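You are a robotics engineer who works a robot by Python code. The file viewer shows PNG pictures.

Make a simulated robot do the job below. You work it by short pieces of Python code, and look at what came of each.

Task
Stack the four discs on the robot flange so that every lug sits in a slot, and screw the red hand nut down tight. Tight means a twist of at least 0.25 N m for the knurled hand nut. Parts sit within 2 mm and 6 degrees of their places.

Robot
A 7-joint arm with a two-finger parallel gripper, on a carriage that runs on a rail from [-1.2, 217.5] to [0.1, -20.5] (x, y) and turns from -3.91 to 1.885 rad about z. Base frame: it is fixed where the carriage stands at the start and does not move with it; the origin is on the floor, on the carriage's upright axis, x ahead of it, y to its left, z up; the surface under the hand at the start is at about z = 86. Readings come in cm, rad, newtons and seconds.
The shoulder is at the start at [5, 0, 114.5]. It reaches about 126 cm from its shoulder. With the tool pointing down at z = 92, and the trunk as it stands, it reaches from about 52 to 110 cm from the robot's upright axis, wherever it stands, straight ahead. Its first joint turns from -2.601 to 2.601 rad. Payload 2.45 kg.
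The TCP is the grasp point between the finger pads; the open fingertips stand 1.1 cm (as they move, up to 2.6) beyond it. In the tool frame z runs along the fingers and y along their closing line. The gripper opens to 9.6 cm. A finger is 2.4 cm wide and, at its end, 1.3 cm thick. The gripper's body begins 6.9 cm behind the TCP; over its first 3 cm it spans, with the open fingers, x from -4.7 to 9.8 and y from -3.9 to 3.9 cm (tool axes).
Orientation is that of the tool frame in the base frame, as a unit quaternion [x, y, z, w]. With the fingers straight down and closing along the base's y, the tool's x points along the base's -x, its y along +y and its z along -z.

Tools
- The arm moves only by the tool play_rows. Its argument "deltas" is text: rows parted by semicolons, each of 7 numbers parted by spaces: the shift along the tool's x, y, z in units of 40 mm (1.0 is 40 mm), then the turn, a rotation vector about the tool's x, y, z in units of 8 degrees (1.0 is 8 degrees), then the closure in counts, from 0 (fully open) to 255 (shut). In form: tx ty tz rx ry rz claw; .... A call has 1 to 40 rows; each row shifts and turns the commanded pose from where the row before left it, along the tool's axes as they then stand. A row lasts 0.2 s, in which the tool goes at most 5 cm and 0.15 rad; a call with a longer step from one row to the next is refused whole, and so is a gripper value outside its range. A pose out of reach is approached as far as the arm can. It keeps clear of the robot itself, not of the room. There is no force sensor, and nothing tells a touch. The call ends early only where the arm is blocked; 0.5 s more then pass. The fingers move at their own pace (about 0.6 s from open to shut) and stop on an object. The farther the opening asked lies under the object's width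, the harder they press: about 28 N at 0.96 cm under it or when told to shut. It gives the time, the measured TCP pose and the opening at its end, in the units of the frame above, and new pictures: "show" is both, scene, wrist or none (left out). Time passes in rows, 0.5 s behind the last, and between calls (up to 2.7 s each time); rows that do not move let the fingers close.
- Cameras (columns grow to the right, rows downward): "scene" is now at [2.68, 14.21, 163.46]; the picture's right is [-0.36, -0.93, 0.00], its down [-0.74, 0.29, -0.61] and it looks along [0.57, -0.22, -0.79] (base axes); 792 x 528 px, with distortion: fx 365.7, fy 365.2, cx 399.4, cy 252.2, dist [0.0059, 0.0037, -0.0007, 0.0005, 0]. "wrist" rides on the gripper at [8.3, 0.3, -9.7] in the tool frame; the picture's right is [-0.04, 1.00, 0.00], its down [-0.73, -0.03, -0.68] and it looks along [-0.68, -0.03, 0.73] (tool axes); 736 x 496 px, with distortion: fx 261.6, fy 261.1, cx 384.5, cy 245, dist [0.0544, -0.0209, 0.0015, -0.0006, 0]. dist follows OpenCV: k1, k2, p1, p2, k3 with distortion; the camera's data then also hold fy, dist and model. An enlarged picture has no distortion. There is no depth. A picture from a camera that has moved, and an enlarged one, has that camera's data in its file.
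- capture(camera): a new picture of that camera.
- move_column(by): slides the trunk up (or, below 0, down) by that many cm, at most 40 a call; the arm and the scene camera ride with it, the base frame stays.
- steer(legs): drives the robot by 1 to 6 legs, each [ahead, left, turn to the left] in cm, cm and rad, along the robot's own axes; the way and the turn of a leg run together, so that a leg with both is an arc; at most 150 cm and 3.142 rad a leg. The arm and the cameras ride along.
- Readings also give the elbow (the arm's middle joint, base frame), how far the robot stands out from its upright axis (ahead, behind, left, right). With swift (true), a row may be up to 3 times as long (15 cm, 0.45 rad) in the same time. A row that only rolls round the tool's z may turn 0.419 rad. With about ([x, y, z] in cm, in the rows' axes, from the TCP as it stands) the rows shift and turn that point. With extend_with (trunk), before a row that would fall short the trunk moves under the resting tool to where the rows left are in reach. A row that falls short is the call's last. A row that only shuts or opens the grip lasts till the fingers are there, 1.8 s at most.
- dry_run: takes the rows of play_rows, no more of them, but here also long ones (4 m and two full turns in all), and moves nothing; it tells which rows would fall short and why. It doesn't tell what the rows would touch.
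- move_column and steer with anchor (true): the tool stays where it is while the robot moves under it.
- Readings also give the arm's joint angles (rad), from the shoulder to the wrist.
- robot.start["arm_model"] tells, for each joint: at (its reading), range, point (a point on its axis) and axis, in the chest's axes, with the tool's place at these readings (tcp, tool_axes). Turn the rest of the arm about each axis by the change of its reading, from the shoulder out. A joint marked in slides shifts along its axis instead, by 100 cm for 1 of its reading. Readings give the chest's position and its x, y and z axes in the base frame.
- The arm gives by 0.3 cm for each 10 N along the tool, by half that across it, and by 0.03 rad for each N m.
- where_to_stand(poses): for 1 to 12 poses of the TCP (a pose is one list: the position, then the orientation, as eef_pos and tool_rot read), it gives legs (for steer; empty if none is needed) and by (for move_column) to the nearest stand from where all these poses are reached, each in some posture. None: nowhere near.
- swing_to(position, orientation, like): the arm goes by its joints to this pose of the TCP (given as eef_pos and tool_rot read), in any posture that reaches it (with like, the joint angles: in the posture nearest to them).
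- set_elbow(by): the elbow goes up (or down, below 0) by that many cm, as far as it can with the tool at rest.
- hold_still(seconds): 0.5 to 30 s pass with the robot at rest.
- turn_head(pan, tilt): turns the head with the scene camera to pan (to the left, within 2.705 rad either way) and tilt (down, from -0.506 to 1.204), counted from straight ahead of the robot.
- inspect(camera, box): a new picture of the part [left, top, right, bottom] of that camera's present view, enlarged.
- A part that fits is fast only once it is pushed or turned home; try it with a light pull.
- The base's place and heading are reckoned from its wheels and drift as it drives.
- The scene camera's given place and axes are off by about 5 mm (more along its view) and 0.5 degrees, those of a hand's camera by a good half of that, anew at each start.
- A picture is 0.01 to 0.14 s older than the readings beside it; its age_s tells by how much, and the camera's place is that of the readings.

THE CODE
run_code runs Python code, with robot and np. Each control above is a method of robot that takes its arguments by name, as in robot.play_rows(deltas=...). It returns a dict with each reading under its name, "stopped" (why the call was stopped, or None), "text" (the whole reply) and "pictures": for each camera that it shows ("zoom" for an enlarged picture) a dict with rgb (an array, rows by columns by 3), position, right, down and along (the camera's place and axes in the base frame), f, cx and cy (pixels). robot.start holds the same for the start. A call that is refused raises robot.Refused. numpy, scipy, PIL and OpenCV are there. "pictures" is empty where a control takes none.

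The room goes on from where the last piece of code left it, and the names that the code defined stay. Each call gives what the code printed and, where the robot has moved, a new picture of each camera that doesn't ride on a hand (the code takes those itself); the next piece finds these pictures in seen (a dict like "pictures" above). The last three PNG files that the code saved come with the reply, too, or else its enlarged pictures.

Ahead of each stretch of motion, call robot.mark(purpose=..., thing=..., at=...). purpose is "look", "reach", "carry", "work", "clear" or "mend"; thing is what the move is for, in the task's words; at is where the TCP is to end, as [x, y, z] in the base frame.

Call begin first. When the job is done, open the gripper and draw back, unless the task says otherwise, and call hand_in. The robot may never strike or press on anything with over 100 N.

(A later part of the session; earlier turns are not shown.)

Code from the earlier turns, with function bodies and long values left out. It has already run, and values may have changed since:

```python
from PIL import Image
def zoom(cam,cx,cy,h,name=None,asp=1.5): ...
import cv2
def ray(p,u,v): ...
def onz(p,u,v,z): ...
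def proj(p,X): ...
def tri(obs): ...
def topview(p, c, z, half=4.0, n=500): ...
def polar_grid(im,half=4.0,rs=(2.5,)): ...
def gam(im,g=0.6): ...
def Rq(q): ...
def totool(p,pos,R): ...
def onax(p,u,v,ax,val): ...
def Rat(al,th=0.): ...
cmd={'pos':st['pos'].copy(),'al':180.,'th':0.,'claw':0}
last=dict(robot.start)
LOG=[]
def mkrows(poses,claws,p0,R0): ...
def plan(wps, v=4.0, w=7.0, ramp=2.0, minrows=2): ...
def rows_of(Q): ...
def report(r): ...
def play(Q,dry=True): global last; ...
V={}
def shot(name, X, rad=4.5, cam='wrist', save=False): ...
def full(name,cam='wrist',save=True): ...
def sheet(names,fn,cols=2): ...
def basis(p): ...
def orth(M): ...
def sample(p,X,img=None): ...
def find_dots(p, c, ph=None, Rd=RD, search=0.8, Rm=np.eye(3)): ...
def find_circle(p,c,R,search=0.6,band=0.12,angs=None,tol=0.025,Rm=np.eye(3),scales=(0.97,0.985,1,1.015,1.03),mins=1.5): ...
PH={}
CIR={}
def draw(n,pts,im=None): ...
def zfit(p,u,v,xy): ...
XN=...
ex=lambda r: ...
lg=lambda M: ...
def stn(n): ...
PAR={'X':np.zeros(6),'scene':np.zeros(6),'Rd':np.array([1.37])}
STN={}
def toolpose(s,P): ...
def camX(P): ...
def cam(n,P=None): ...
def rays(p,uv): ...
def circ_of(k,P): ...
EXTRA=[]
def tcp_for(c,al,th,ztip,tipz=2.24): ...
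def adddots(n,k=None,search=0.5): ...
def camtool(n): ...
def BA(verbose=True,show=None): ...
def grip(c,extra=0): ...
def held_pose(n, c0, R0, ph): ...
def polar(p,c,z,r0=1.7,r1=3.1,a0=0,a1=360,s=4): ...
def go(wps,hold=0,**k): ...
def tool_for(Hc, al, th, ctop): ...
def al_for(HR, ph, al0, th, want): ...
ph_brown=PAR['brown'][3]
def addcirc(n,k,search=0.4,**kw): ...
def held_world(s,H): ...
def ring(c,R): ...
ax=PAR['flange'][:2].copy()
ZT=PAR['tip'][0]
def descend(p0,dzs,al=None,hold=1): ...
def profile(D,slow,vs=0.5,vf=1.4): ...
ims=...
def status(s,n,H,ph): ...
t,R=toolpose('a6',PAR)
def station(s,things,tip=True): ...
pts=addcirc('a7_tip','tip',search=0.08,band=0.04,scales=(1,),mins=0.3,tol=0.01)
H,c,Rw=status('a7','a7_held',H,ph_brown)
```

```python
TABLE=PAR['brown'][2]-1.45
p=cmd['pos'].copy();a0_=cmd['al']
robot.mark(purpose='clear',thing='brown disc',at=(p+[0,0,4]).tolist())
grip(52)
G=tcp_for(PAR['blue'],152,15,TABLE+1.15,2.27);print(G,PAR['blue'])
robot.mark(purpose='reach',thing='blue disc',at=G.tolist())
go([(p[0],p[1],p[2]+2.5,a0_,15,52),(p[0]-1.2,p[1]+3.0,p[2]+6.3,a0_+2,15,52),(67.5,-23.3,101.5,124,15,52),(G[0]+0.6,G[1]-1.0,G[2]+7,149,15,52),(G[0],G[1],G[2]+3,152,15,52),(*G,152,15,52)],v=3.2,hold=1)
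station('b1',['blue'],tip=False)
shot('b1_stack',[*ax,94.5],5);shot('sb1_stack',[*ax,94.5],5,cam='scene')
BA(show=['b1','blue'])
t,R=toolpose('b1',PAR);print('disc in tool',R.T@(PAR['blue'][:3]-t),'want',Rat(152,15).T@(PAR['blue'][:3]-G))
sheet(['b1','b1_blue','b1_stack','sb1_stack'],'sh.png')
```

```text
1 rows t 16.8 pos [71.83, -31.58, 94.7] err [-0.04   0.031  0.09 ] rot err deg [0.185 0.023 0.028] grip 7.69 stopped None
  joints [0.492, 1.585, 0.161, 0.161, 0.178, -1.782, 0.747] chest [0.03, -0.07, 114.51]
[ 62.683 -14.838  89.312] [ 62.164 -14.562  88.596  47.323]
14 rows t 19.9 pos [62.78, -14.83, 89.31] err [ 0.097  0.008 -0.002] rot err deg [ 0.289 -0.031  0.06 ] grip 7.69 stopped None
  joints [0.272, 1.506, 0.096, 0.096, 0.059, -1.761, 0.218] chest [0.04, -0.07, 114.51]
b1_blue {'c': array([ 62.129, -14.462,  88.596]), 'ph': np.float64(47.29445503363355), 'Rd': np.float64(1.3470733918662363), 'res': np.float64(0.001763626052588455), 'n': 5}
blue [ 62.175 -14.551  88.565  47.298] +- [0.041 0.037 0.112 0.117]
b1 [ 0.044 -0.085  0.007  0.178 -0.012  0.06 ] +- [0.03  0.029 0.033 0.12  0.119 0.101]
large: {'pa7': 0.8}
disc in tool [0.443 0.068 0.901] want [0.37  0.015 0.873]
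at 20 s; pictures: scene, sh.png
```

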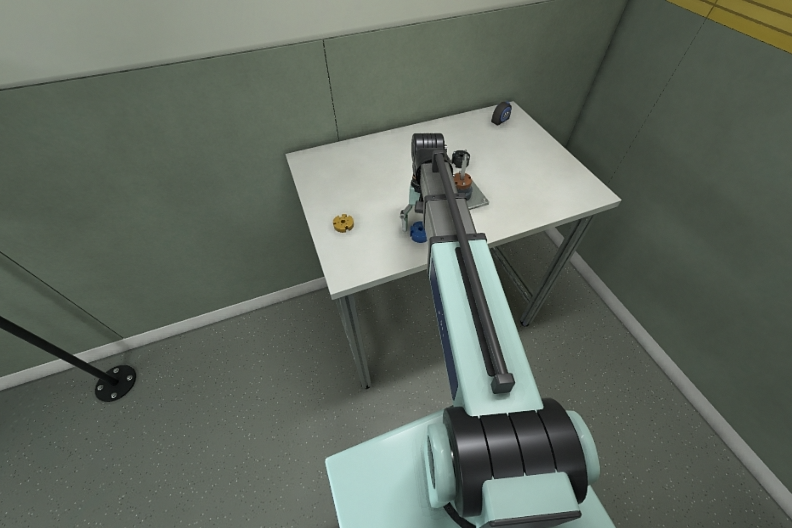

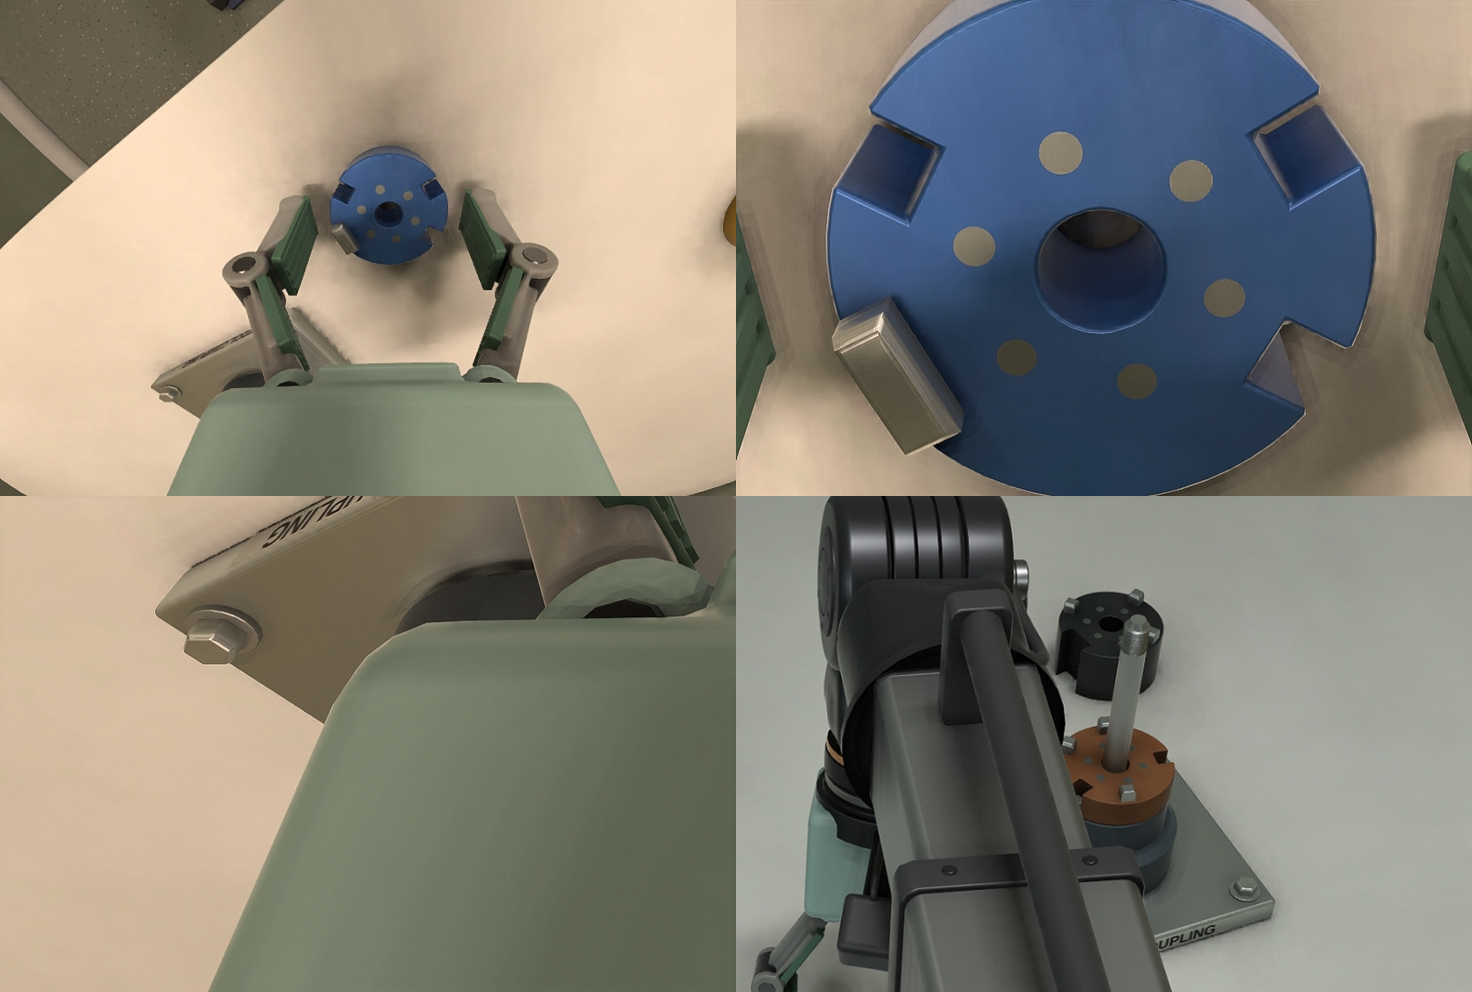

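```python
print(find_dots(cam('sb1_stack'),[*ax,93.42],0,Rd=1.35,search=0.3)[1])
grip(140,1)
shot('b2_held',PAR['blue'][:3],3.8)
t,R=toolpose('b1',PAR);ph=PAR['blue'][3]
H=held_pose('b2_held',R.T@(PAR['blue'][:3]-t),R.T,ph)
assert 5.5<last['grip_width']<6.0
TH=2.6
ax=PAR['flange'][:2].copy();ZT=PAR['tip'][0];ZF=PAR['flange'][2]
alp=al_for(H[1],ph,105,15,0.3)-0.1
T=tool_for(H[0],alp,15,[*ax,ZT+TH+0.8])-[0.02,0,0.1];print(alp,T)
robot.mark(purpose='carry',thing='blue disc',at=tool_for(H[0],alp,15,[*ax,ZF+1.5+TH]).tolist())
p=cmd['pos'].copy()
go([(p[0]+0.1,p[1]-0.2,p[2]+4,150,15,140),(66,-20.5,103.5,126,15,140),(T[0]-1.3,T[1]+2.3,T[2]+1.0,alp+4,15,140),(*T,alp,15,140)],hold=2,v=3.5)
station('b3',['nut','w1','w2'],tip=False)
shot('b3_held',cmd['pos']+Rat(alp,15)@H[0],4.2);shot('b3_flange',[*ax,93.4],4.5);shot('sb3_flange',[*ax,100],9,cam='scene')
BA(show=['b3'])
H,c,Rw=status('b3','b3_held',H,ph)
sheet(['b3','b3_held','b3_flange','sb3_flange'],'sh.png')
```

```text
{'c': array([ 71.66 , -31.254,  93.42 ]), 'ph': np.float64(0.33213917561018874), 'Rd': np.float64(1.348434458254592), 'res': np.float64(0.003944752783853031), 'n': 3}
2 rows t 20.8 pos [62.79, -14.83, 89.32] err [0.107 0.008 0.008] rot err deg [ 0.289 -0.031  0.06 ] grip 5.79 stopped None
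  joints [0.272, 1.506, 0.096, 0.096, 0.059, -1.763, 0.218] chest [0.04, -0.07, 114.51]
b2_held dots 6 rms 0.07 c [ 0.451 -0.012  0.909] rot deg [ 0.015  0.206 -0.126]
104.83699832706873 [ 71.832 -31.864 105.861]
13 rows t 23.5 pos [71.98, -31.97, 106.0] err [ 0.148 -0.106  0.139] rot err deg [-0.031  0.242  0.114] grip 5.79 stopped None
  joints [0.499, 1.73, 0.166, 0.166, 0.197, -1.908, 0.86] chest [0.05, -0.07, 114.51]
b3_nut nut {'c': array([ 82.657, -27.51 ,  87.799]), 'R': np.float64(0.632), 'n': np.int64(90), 'rms': np.float64(0.002)}
b3_w1 w1 {'c': array([ 66.773, -25.239,  87.335]), 'R': np.float64(0.805), 'n': np.int64(75), 'rms': np.float64(0.004)}
b3_w2 w2 {'c': array([ 76.309, -25.199,  87.331]), 'R': np.float64(0.773), 'n': np.int64(86), 'rms': np.float64(0.004)}
b3 [ 0.126 -0.134  0.194 -0.057  0.195  0.076] +- [0.036 0.037 0.028 0.1   0.093 0.06 ]
large: {'pa7': 0.79}
b3_held dots 5 rms 0.02 c [ 0.423 -0.011  0.943] rot deg [ 0.144 -0.344  0.061]
disc top [ 71.777 -31.372 105.254] offset [ 0.103 -0.156] above flange 13.36939047447548 normal [0.008 0.006 1.   ] phase 0.25184808015733523
at 24 s; pictures: scene, sh.png
```

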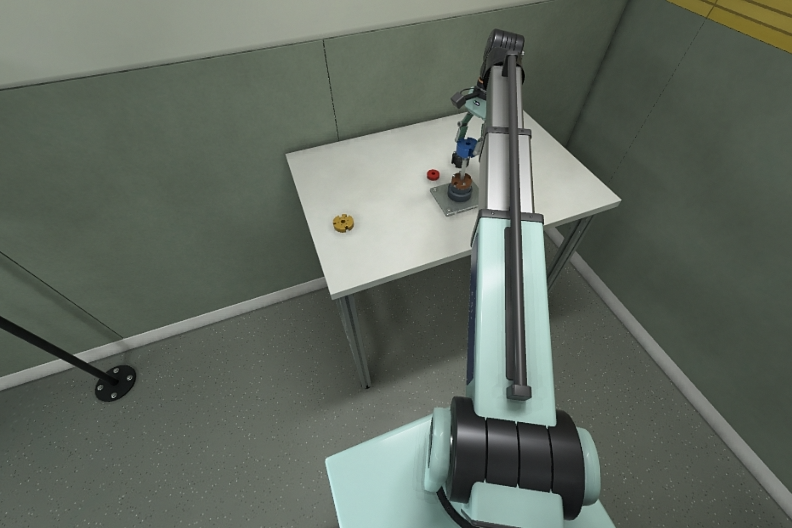

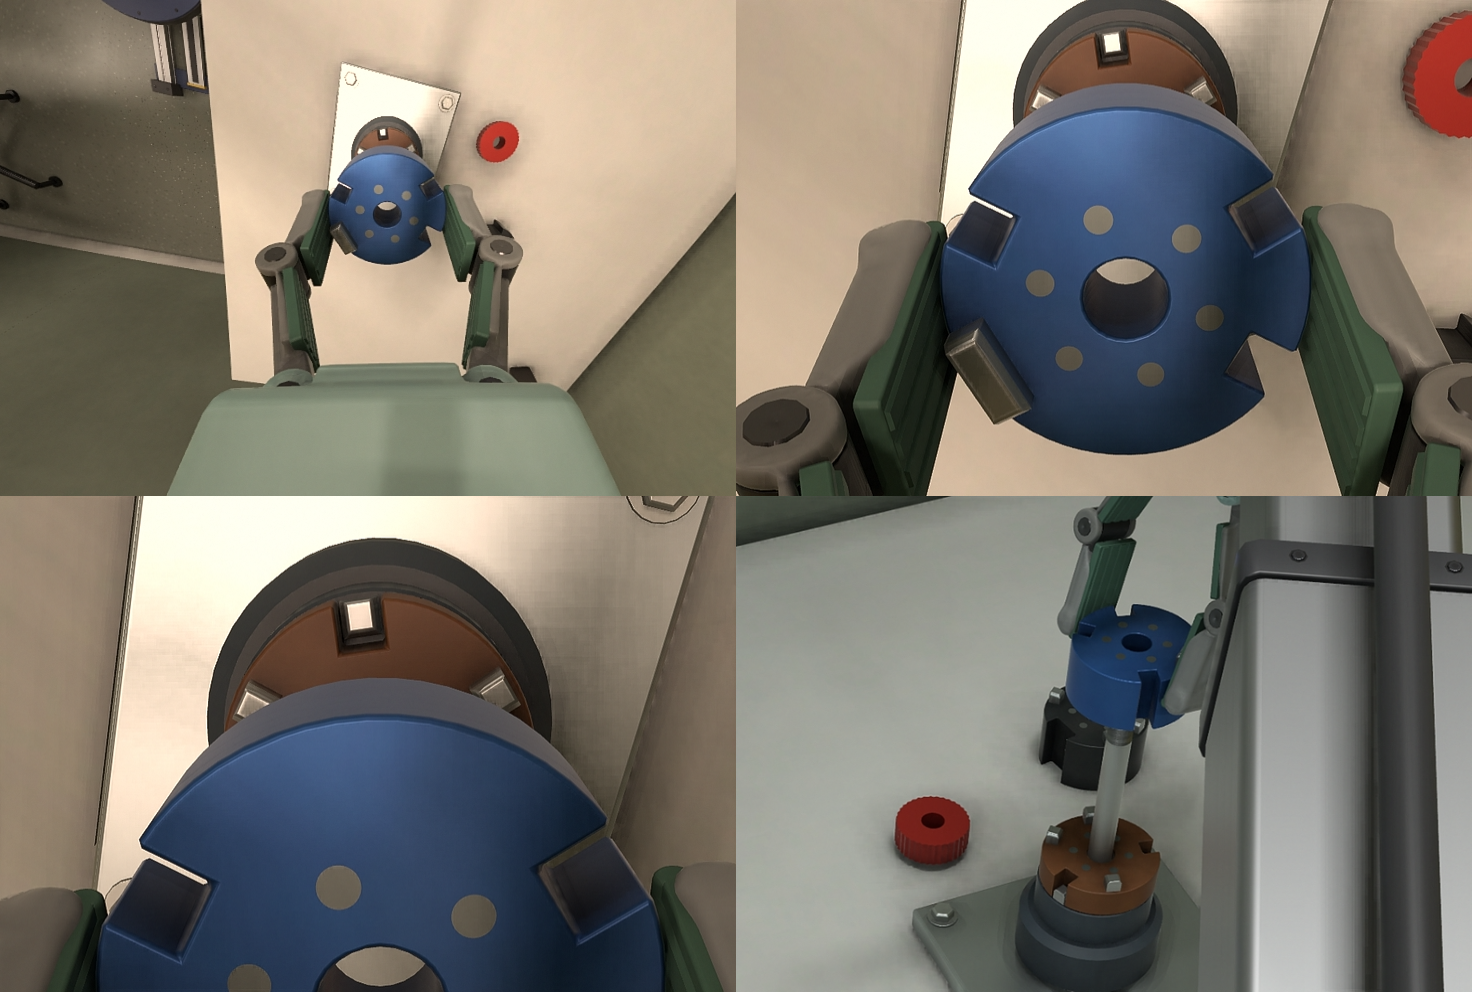

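```python
def recheck(s,things,H,ph,tip=False):
    station(s,things,tip=tip);shot(s+'_held',cmd['pos']+Rat(cmd['al'],cmd['th'])@H[0],4.2)
    p=V[s+'_held'];print('given cam->tcp err',p['position']-p['cmdR']@XN[0]-p['cmdpos'])
    for n in V:
        if n.startswith(s+'_'): V[n]['tcp']=V[n]['position']-V[n]['cmdR']@XN[0]
    BA(show=[s]);return status(s,s+'_held',H,ph)
p=V['b3_held'];print('before: given cam->tcp err',p['position']-p['cmdR']@XN[0]-p['cmdpos'])
H,c,Rw=recheck('b4',['nut','w1','w2'],H,ph)
print(robot.capture(camera='wrist').keys())
```

```text
before: given cam->tcp err [ 0.178 -0.176  0.231]
b4_nut nut {'c': array([ 82.665, -27.512,  87.797]), 'R': np.float64(0.632), 'n': np.int64(90), 'rms': np.float64(0.002)}
b4_w1 w1 {'c': array([ 66.778, -25.24 ,  87.331]), 'R': np.float64(0.806), 'n': np.int64(76), 'rms': np.float64(0.004)}
b4_w2 w2 {'c': array([ 76.315, -25.202,  87.327]), 'R': np.float64(0.773), 'n': np.int64(90), 'rms': np.float64(0.004)}
given cam->tcp err [ 0.178 -0.176  0.231]
b4 [ 0.137 -0.146  0.199 -0.037  0.219  0.078] +- [0.035 0.036 0.027 0.098 0.091 0.056]
large: {'pa7': 0.79}
b4_held dots 5 rms 0.04 c [ 0.427 -0.014  0.941] rot deg [-0.003  0.034  0.008]
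disc top [ 71.784 -31.381 105.262] offset [ 0.111 -0.162] above flange 13.377437424710806 normal [0.008 0.005 1.   ] phase 0.246344556300682
dict_keys(['stopped', 'text', 'taken', 'pictures'])
at 24 s; pictures: 186_zoom.png, 188_zoom.png, 190_zoom.png
```

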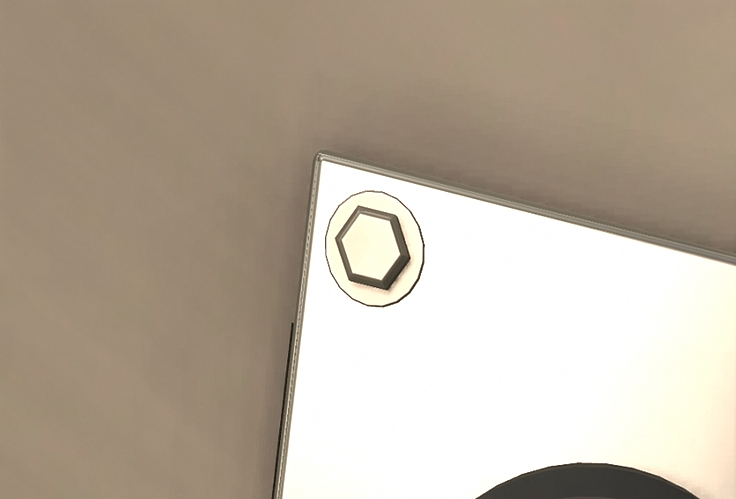

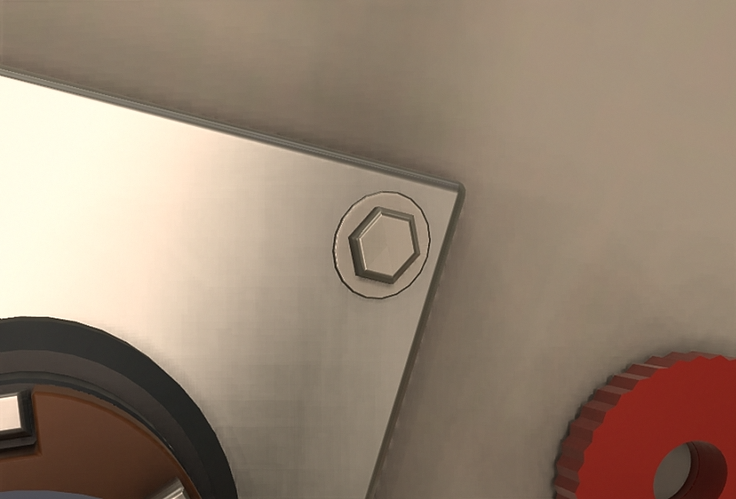

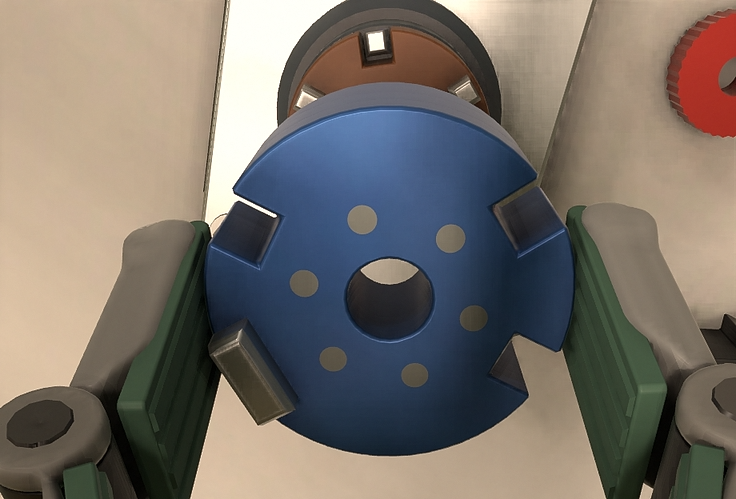

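```python
for k in [k for k in CIR if k[0].startswith('b4_')]: CIR.pop(k)
STN.pop('b4');PAR.pop('b4')
ZF=PAR['flange'][2];dz=c[2]-(ZF+1.5+TH)+0.04;print(dz)
def profile(D,slow,vs=0.5,vf=1.4,endslow=1.0):
    z=0;out=[];v=0.1
    while z<D-1e-6:
        vmax=vs if z<slow else vf
        v=min(v+0.35,vmax,max(0.3,(D-z-endslow*0.5)*0.55));z=min(D,z+v);out.append(z)
    return out
descend(cmd['pos']+[-0.06,0.10,0],[0.12]+profile(dz,1.5),hold=0)
def station(s,things,tip=True):
    full(s,save=False)
    for k in things:
        n=s+'_'+k;shot(n,PAR[k][:3],3.2 if k in PH or k=='nut' else 2)
        if k in PH or k.endswith('S'): adddots(n,k)
        elif k=='nut': addcirc(n,k,band=0.08,scales=(0.97,1,1.03))
        else: addcirc(n,k,search=0.25,band=0.05,scales=(1,))
    if tip:
        BA(verbose=False)
        shot(s+'_tip',[*ax,ZT],1.2);addcirc(s+'_tip','tip',search=0.1,band=0.04,scales=(1,),mins=0.3,tol=0.01)
station('b5',['nut','w1','w2'])
shot('b5_held',cmd['pos']+Rat(cmd['al'],15)@H[0],4.2);shot('sb5_flange',[*ax,95],5,cam='scene')
BA(show=['b5'])
H,c,Rw=status('b5','b5_held',H,ph)
sheet(['b5_held','sb5_flange'],'sh.png')
```

```text
9.31743742471081
15 rows t 26.8 pos [71.83, -31.82, 96.8] err [ 0.058 -0.056  0.256] rot err deg [ 0.103 -0.167  0.22 ] grip 5.79 stopped None
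  joints [0.499, 1.613, 0.159, 0.159, 0.194, -1.791, 0.834] chest [0.04, -0.07, 114.52]
b5_nut nut {'c': array([ 82.633, -27.571,  87.796]), 'R': np.float64(0.628), 'n': np.int64(90), 'rms': np.float64(0.002)}
b5_w1 w1 {'c': array([ 66.857, -25.312,  87.33 ]), 'R': np.float64(0.803), 'n': np.int64(90), 'rms': np.float64(0.005)}
b5_w2 w2 {'c': array([ 76.327, -25.276,  87.327]), 'R': np.float64(0.772), 'n': np.int64(90), 'rms': np.float64(0.005)}
b5_tip tip {'c': array([ 71.665, -31.245, 101.789]), 'R': np.float64(0.361), 'n': np.int64(70), 'rms': np.float64(0.003)}
b5 [ 0.021 -0.092  0.252  0.013  0.038  0.108] +- [0.025 0.028 0.022 0.059 0.051 0.054]
large: {'pa7': 0.79, 'pb5': 0.72}
b5_held dots 4 rms 0.13 c [ 0.424 -0.016  0.94 ] rot deg [-0.244 -0.291 -0.172]
disc top [ 71.609 -31.229  95.998] offset [-0.065 -0.008] above flange 4.1175943347812165 normal [-0.001  0.008  1.   ] phase 0.37907101355036954
at 27 s; pictures: scene, sh.png
```

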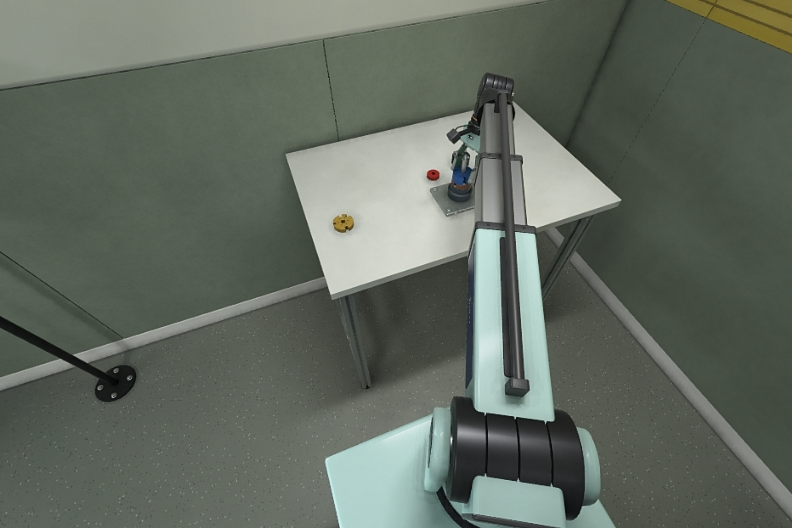

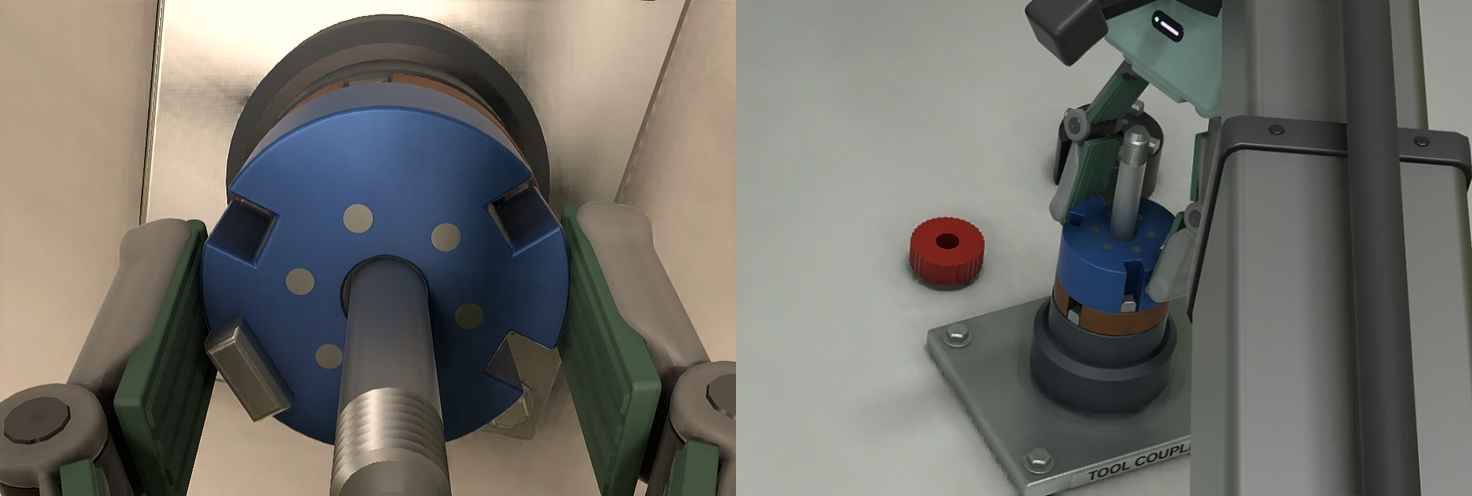

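```python
def clearance(Q,ztop,held=None):
    a=np.radians(np.arange(0,360,20));pts=[]
    for z in np.arange(88,ZT+0.01,0.45): 
        r=2.9 if z<ztop+0.6 else 0.6
        pts.append(np.stack([ax[0]+r*np.cos(a),ax[1]+r*np.sin(a),0*a+z],1))
    pts.append(np.stack([ax[0]+.6*np.cos(a),ax[1]+.6*np.sin(a),0*a+ZT],1));pts=np.vstack(pts);out=[]
    for q in Q:
        L=(pts-q[:3])@Rat(q[3],q[4]);w=max(9.6*(1-q[5]/255),held or 0)/2
        def bd(lo,hi): return np.linalg.norm(np.maximum(np.maximum(np.array(lo)-L,L-np.array(hi)),0),axis=1).min()
        d=[bd([-4.7,-3.9,-25],[9.8,3.9,-6.9]),bd([-1.3,w,-1.5],[1.3,w+1.6,2.4]),bd([-1.3,-w-1.6,-1.5],[1.3,-w,2.4]),bd([-1.3,w,-6.9],[1.3,w+2.9,-1.5]),bd([-1.3,-w-2.9,-6.9],[1.3,-w,-1.5])]
        if held: d.append(bd([-held/2,-held/2,0],[held/2,held/2,4]))
        out.append(round(min(d),1))
    return out
p=cmd['pos'].copy();a0_=cmd['al']
G=tcp_for(PAR['black'],60,0,TABLE+1.4,2.27);print(G,PAR['black'])
cmd['claw']=52
Q=plan([(p[0],p[1],p[2]+2.4,a0_,15,52),(p[0]+1.2,p[1]-3.6,p[2]+4.6,a0_-3,13,52),(79.5,-38.3,100.5,82,6,52),(G[0]-0.8,G[1],G[2]+6.5,63,1,52),(G[0],G[1],G[2]+3.2,60,0,52),(*G,60,0,52)],v=3.0)
cmd['claw']=140
cl=clearance(Q,96.0);print(cl);assert min(cl)>0.5
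robot.mark(purpose='clear',thing='blue disc',at=(p+[0,0,3]).tolist())
grip(52)
robot.mark(purpose='reach',thing='black disc',at=G.tolist())
play(np.vstack([Q,Q[-1:]]))
station('c1',['black'],tip=False)
shot('sc1_stack',[*ax,95.5],5,cam='scene')
BA(show=['c1','black'])
t,R=toolpose('c1',PAR);print('disc in tool',R.T@(PAR['black'][:3]-t),'want',Rat(60,0).T@(PAR['black'][:3]-G))
sheet(['c1','sc1_stack'],'sh.png')
```

```text
[ 86.332 -39.102  89.64 ] [ 86.332 -39.102  88.982   0.22 ]
[np.float64(0.9), np.float64(1.0), np.float64(2.5), np.float64(2.9), np.float64(2.8), np.float64(2.8), np.float64(3.4), np.float64(4.6), np.float64(5.9), np.float64(6.7), np.float64(7.1), np.float64(7.1), np.float64(7.1)]
1 rows t 27.6 pos [71.8, -31.85, 96.65] err [ 0.028 -0.086  0.106] rot err deg [ 0.022 -0.248  0.12 ] grip 7.59 stopped None
  joints [0.501, 1.611, 0.159, 0.159, 0.195, -1.787, 0.834] chest [0.04, -0.07, 114.51]
14 rows t 30.7 pos [86.39, -39.19, 89.73] err [ 0.058 -0.088  0.09 ] rot err deg [-0.015  0.256  0.101] grip 7.59 stopped None
  joints [0.447, 1.536, 0.223, 0.223, -0.002, -1.539, 1.646] chest [0.04, -0.07, 114.51]
c1_black {'c': array([ 86.226, -38.963,  88.982]), 'ph': np.float64(0.09625685380295569), 'Rd': np.float64(1.3410399985331924), 'res': np.float64(0.004538688194441711), 'n': 6}
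black [ 86.303 -39.086  89.017   0.213] +- [0.032 0.032 0.106 0.096]
c1 [ 0.089 -0.107  0.081  0.081  0.156  0.063] +- [0.037 0.039 0.027 0.103 0.106 0.089]
large: {'pa7': 0.8, 'pb5': 0.74}
disc in tool [ 0.048 -0.162  0.704] want [ 0.    -0.033  0.623]
at 31 s; pictures: scene, sh.png
```

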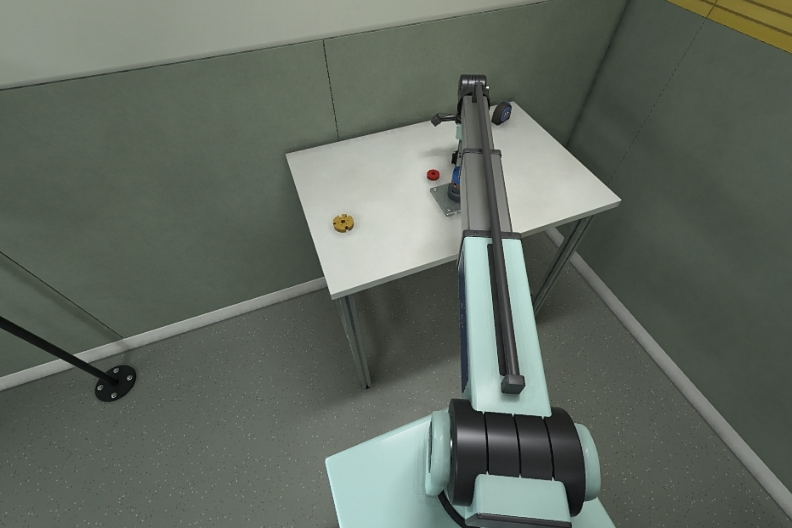

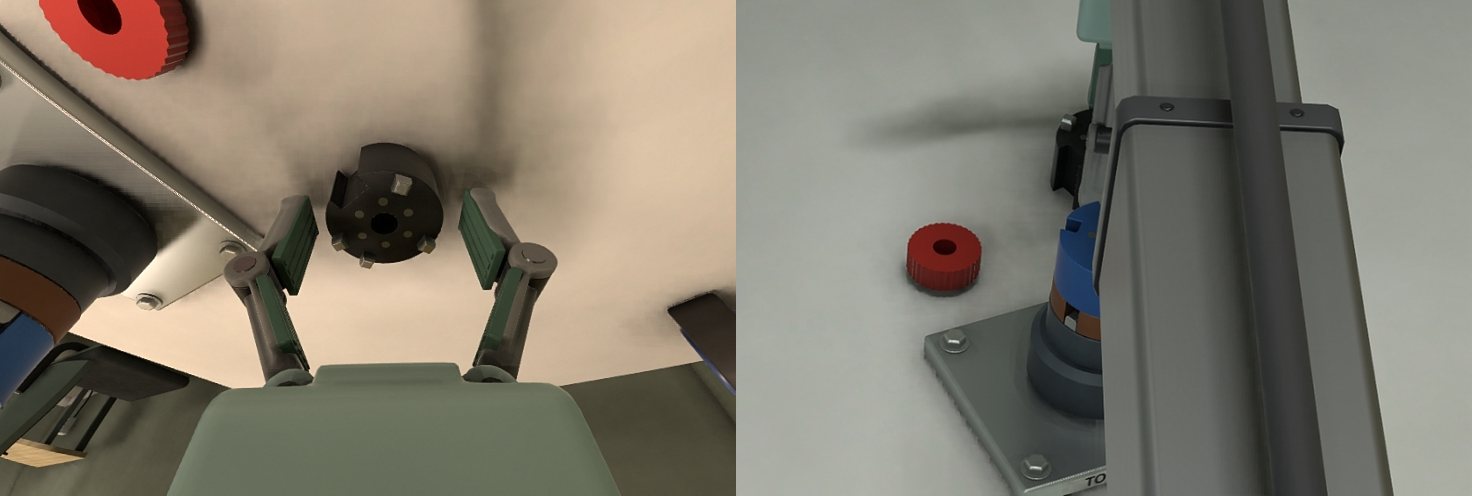

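```python
grip(140,1)
shot('c2_held',PAR['black'][:3],3.8)
t,R=toolpose('c1',PAR);ph=PAR['black'][3]
H=held_pose('c2_held',R.T@(PAR['black'][:3]-t),R.T,ph)
assert 5.5<last['grip_width']<6.0
print({k:round(PAR[k][2]-PAR['brown'][2]+1.5,3) for k in('blue','black','yellow','nut')})
TH=PAR['black'][2]-PAR['brown'][2]+1.5
ax=PAR['flange'][:2].copy();ZT=PAR['tip'][0];ZF=PAR['flange'][2]
alp=al_for(H[1],ph,180,0,120.3)-0.05
T=tool_for(H[0],alp,0,[*ax,ZT+TH+0.8])-[0.0,-0.03,0.15];print(alp,T)
p=cmd['pos'].copy()
Q=plan([(p[0]-0.2,p[1]+0.1,p[2]+4,68,0,140),(82,-36.8,102.5,120,0,140),(T[0]+2.8,T[1]-1.5,T[2]+1.0,alp-14,0,140),(*T,alp,0,140)],v=3.5,w=8)
cl=clearance(Q,96.0,5.8);print(np.array(cl));assert min(cl)>0.5
robot.mark(purpose='carry',thing='black disc',at=tool_for(H[0],alp,0,[*ax,ZF+4.1+TH]).tolist())
play(np.vstack([Q,Q[-1:],Q[-1:]]))
full('c3')
shot('c3_held',cmd['pos']+Rat(alp,0)@H[0],4.2);shot('c3_flange',[*ax,94],5);shot('sc3_flange',[*ax,100],9,cam='scene')
sheet(['c3','c3_held','c3_flange','sc3_flange'],'sh.png')
```

```text
2 rows t 31.7 pos [86.36, -39.16, 89.75] err [ 0.028 -0.058  0.11 ] rot err deg [-0.015  0.256  0.101] grip 5.75 stopped None
  joints [0.447, 1.536, 0.222, 0.222, -0.002, -1.541, 1.646] chest [0.03, -0.06, 114.51]
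c2_held dots 6 rms 0.13 c [ 0.038 -0.03   0.725] rot deg [0.033 0.024 0.324]
{'blue': np.float64(2.669), 'black': np.float64(3.097), 'yellow': np.float64(1.683), 'nut': np.float64(1.909)}
180.42395159361348 [ 71.69  -31.146 106.292]
[8.  7.8 7.4 7.2 7.3 7.2 6.6 5.9 5.3 5.1 5.2 4.5 3.2 1.9 1.5 1.2 0.7 0.5]
Traceback (most recent call last):
  File "code27", line 14, in <module>
    cl=clearance(Q,96.0,5.8);print(np.array(cl));assert min(cl)>0.5
                                                        ^^^^^^^^^^^
AssertionError
at 32 s; pictures: scene, 219_zoom.png
```

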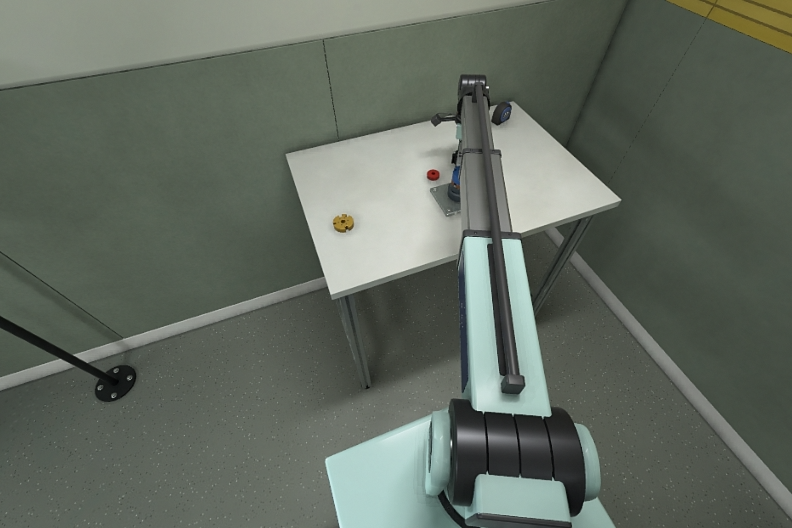

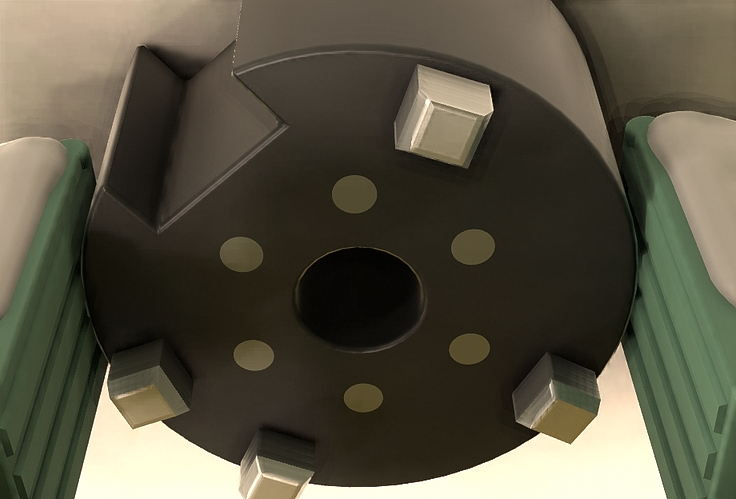

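```python
robot.mark(purpose='carry',thing='black disc',at=tool_for(H[0],alp,0,[*ax,ZF+4.1+TH]).tolist())
play(np.vstack([Q,Q[-1:],Q[-1:]]))
full('c3')
shot('c3_held',cmd['pos']+Rat(alp,0)@H[0],4.2);shot('c3_flange',[*ax,94],5);shot('sc3_flange',[*ax,100],9,cam='scene')
sheet(['c3','c3_held','c3_flange','sc3_flange'],'sh.png')
```

```text
20 rows t 36.0 pos [71.78, -31.4, 106.46] err [ 0.09  -0.254  0.168] rot err deg [0.114 0.23  0.034] grip 5.75 stopped None
  joints [0.438, 1.754, 0.145, 0.145, 0.0, -1.758, -0.449] chest [0.05, -0.08, 114.51]
at 36 s; pictures: scene, c3.png, sh.png
```

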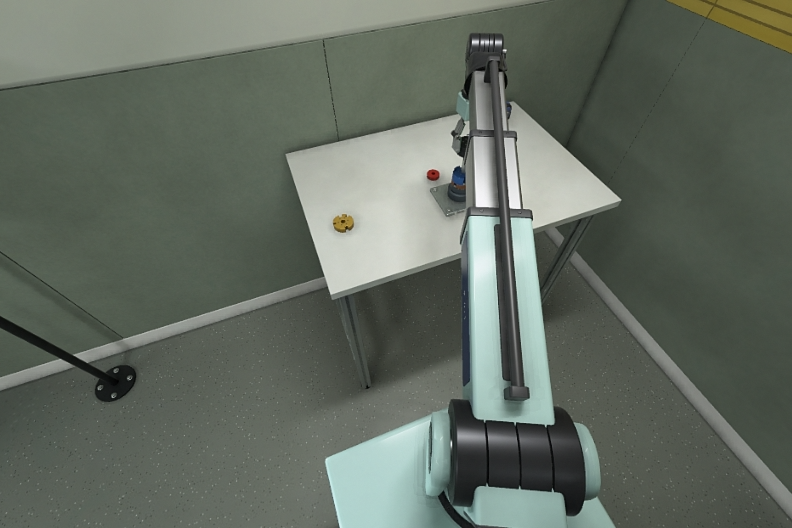

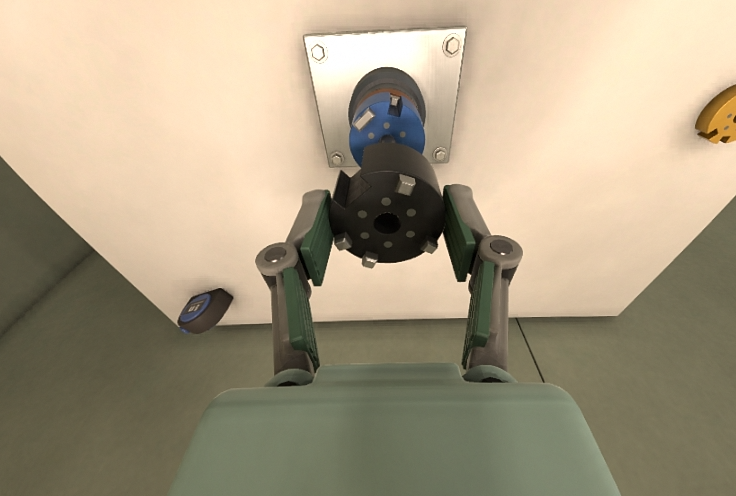

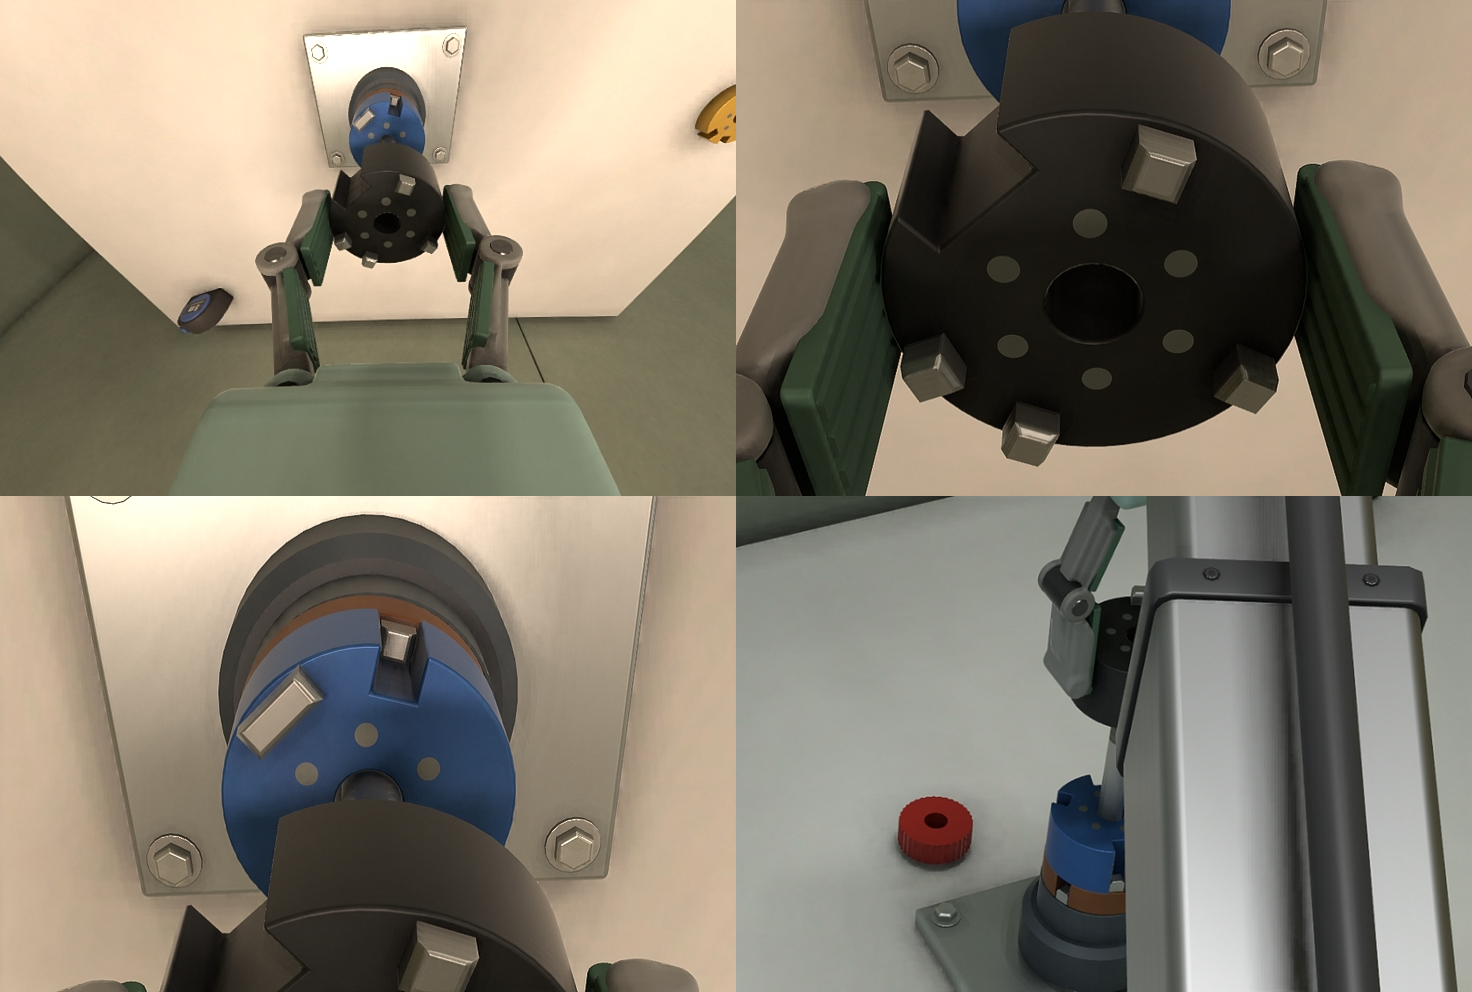

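```python
station('c3',['w1','w2'],tip=False)
PAR['blueS']=np.array([ax[0]-0.04,ax[1],ZF+4.12,0.38]);adddots('c3_flange','blueS')
EXTRA.append(lambda P:[(P['blueS'][0]-P['flange'][0]+0.03)/0.04,(P['blueS'][1]-P['flange'][1])/0.04,(P['blueS'][2]-P['flange'][2]-4.11)/0.03])
BA(show=['c3','blueS','flange','X'])
H,c,Rw=status('c3','c3_held',H,ph)
im=gam(V['c3_flange']['rgb'],0.7).copy();p=cam('c3_flange')
for X in (ring([*PAR['flange'][:2],PAR['blueS'][2]],0.6),):
    for u,v in proj(p,X): cv2.circle(im,(int(u*8),int(v*8)),4,(0,255,0),-1,cv2.LINE_AA,3)
Image.fromarray(cv2.resize(im[200:360,250:490],None,fx=4,fy=4,interpolation=cv2.INTER_CUBIC)).save('tv.png')
print([ (l['time'],l['joint angles'][0]) for l in LOG])
def j1_of(pos,al,th):
    wp=np.array(pos)-21.66*Rat(al,th)[:,2];return -np.arctan2(wp[1]+0.07,wp[0]-5.04),np.linalg.norm(wp-[5.04,-0.07,114.51])
for s,pp in STN.items():
    wp=pp['cmdpos']-21.66*pp['cmdR'][:,2];u=wp-[5,0,114.5];u[2]=0;u/=np.linalg.norm(u);tn=np.array([-u[1],u[0],0])
    print(s,'radial %.3f tangential %.3f z %.3f'%(PAR[s][:3]@u,PAR[s][:3]@tn,PAR[s][2]))
```

```text
c3_w1 w1 {'c': array([ 66.789, -25.315,  87.356]), 'R': np.float64(0.811), 'n': np.int64(85), 'rms': np.float64(0.006)}
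c3_w2 w2 {'c': array([ 76.318, -25.265,  87.357]), 'R': np.float64(0.782), 'n': np.int64(90), 'rms': np.float64(0.006)}
c3_flange {'c': array([ 71.482, -31.084,  96.032]), 'ph': np.float64(0.23734592785621017), 'Rd': np.float64(1.3395260631301942), 'res': np.float64(0.0035248388635878087), 'n': 3}
X [-0.202 -0.115  0.204 -0.003 -0.044  0.248] +- [0.035 0.024 0.096 0.052 0.059 0.075]
flange [ 71.66  -31.217  91.907   2.894] +- [0.027 0.028 0.1   0.005]
blueS [ 71.582 -31.228  96.013   0.26 ] +- [0.033 0.03  0.103 0.266]
c3 [ 0.051 -0.179  0.168  0.154  0.196  0.064] +- [0.036 0.037 0.03  0.097 0.092 0.066]
large: {'pa7': 0.81, 'pb5': 0.74, 'e1': 0.72}
c3_held dots 6 rms 0.04 c [ 0.034 -0.027  0.717] rot deg [-0.106  0.082 -0.013]
disc top [ 71.705 -31.349 105.743] offset [ 0.045 -0.133] above flange 13.835592028186923 normal [ 0.005 -0.007  1.   ] phase 120.32580223867298
[(2.9, 0.216), (6.1, 0.546), (7.5, 0.545), (8.4, 0.545), (11.5, 0.492), (14.6, 0.494), (16.0, 0.492), (16.8, 0.492), (19.9, 0.272), (20.8, 0.272), (23.5, 0.499), (26.8, 0.499), (27.6, 0.501), (30.7, 0.447), (31.7, 0.447), (36.0, 0.438)]
a0 radial 0.020 tangential -0.074 z 0.010
a1 radial 0.075 tangential -0.006 z 0.057
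a2 radial 0.266 tangential -0.190 z 0.023
a3 radial -0.001 tangential -0.035 z 0.016
a5 radial 0.014 tangential 0.031 z 0.128
a6 radial -0.013 tangential -0.022 z 0.182
a7 radial -0.017 tangential -0.044 z 0.307
b1 radial 0.069 tangential -0.076 z 0.004
b3 radial 0.176 tangential -0.068 z 0.186
b5 radial 0.055 tangential -0.088 z 0.252
c1 radial 0.134 tangential -0.050 z 0.079
c3 radial 0.122 tangential -0.140 z 0.168
at 36 s; pictures: tv.png
```

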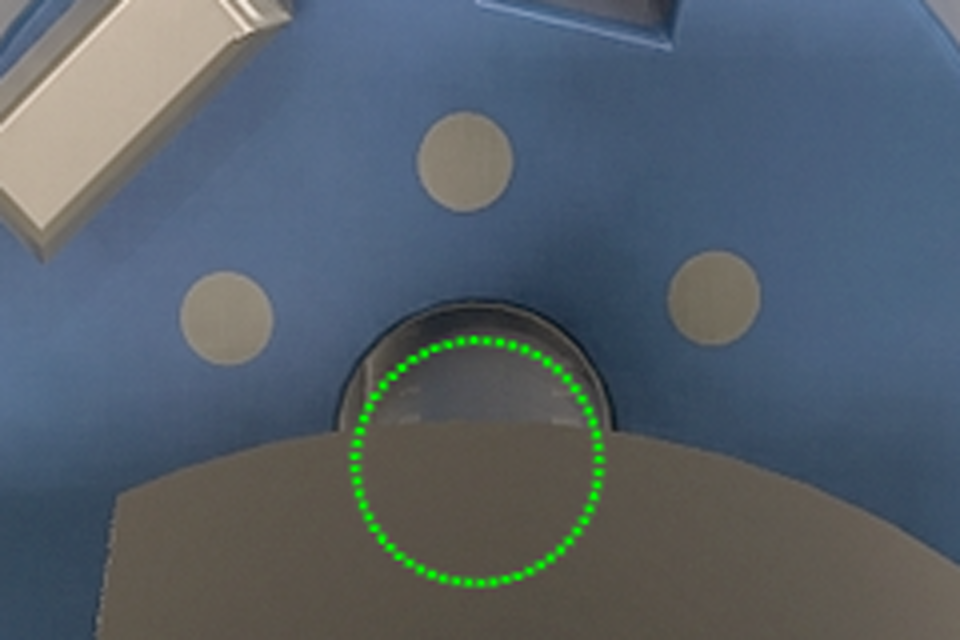

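```python
ZF=PAR['flange'][2];dz=c[2]-(ZF+7.15)+0.06;print(dz)
descend(cmd['pos']+[-0.01,0.09,0],[0.12]+profile(dz,1.5),hold=0)
station('c4',['w1'])
shot('c4_held',cmd['pos']+Rat(cmd['al'],0)@H[0],4.6);shot('c4_flange',[*ax,95],4.5);shot('sc4_flange',[*ax,96],5,cam='scene')
BA(show=['c4'])
H,c,Rw=status('c4','c4_held',H,ph)
sheet(['c4','c4_held','c4_flange','sc4_flange'],'sh.png')
```

```text
6.745592028186917
13 rows t 38.6 pos [71.67, -31.15, 99.72] err [-0.01  -0.094  0.174] rot err deg [0.114 0.115 0.034] grip 5.75 stopped None
  joints [0.436, 1.665, 0.14, 0.14, 0.0, -1.667, -0.445] chest [0.04, -0.07, 114.51]
c4_w1 w1 {'c': array([ 66.779, -25.353,  87.35 ]), 'R': np.float64(0.775), 'n': np.int64(73), 'rms': np.float64(0.004)}
c4_tip tip {'c': array([ 71.582, -31.134, 101.799]), 'R': np.float64(0.371), 'n': np.int64(32), 'rms': np.float64(0.005)}
c4 [ 0.043 -0.224  0.472  0.28   0.474  0.084] +- [0.032 0.026 0.031 0.071 0.102 0.119]
large: {'pa7': 0.82, 'pb5': 0.77, 'pc4': 1.7, 'c4_tip:tip': 0.77}
c4_held dots 5 rms 0.04 c [ 0.029 -0.041  0.779] rot deg [ 0.022 -0.107  0.081]
disc top [ 71.688 -31.318  99.239] offset [ 0.045 -0.111] above flange 7.405813465520737 normal [ 0.008 -0.009  1.   ] phase 120.26396066247214
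at 39 s; pictures: scene, sh.png
```

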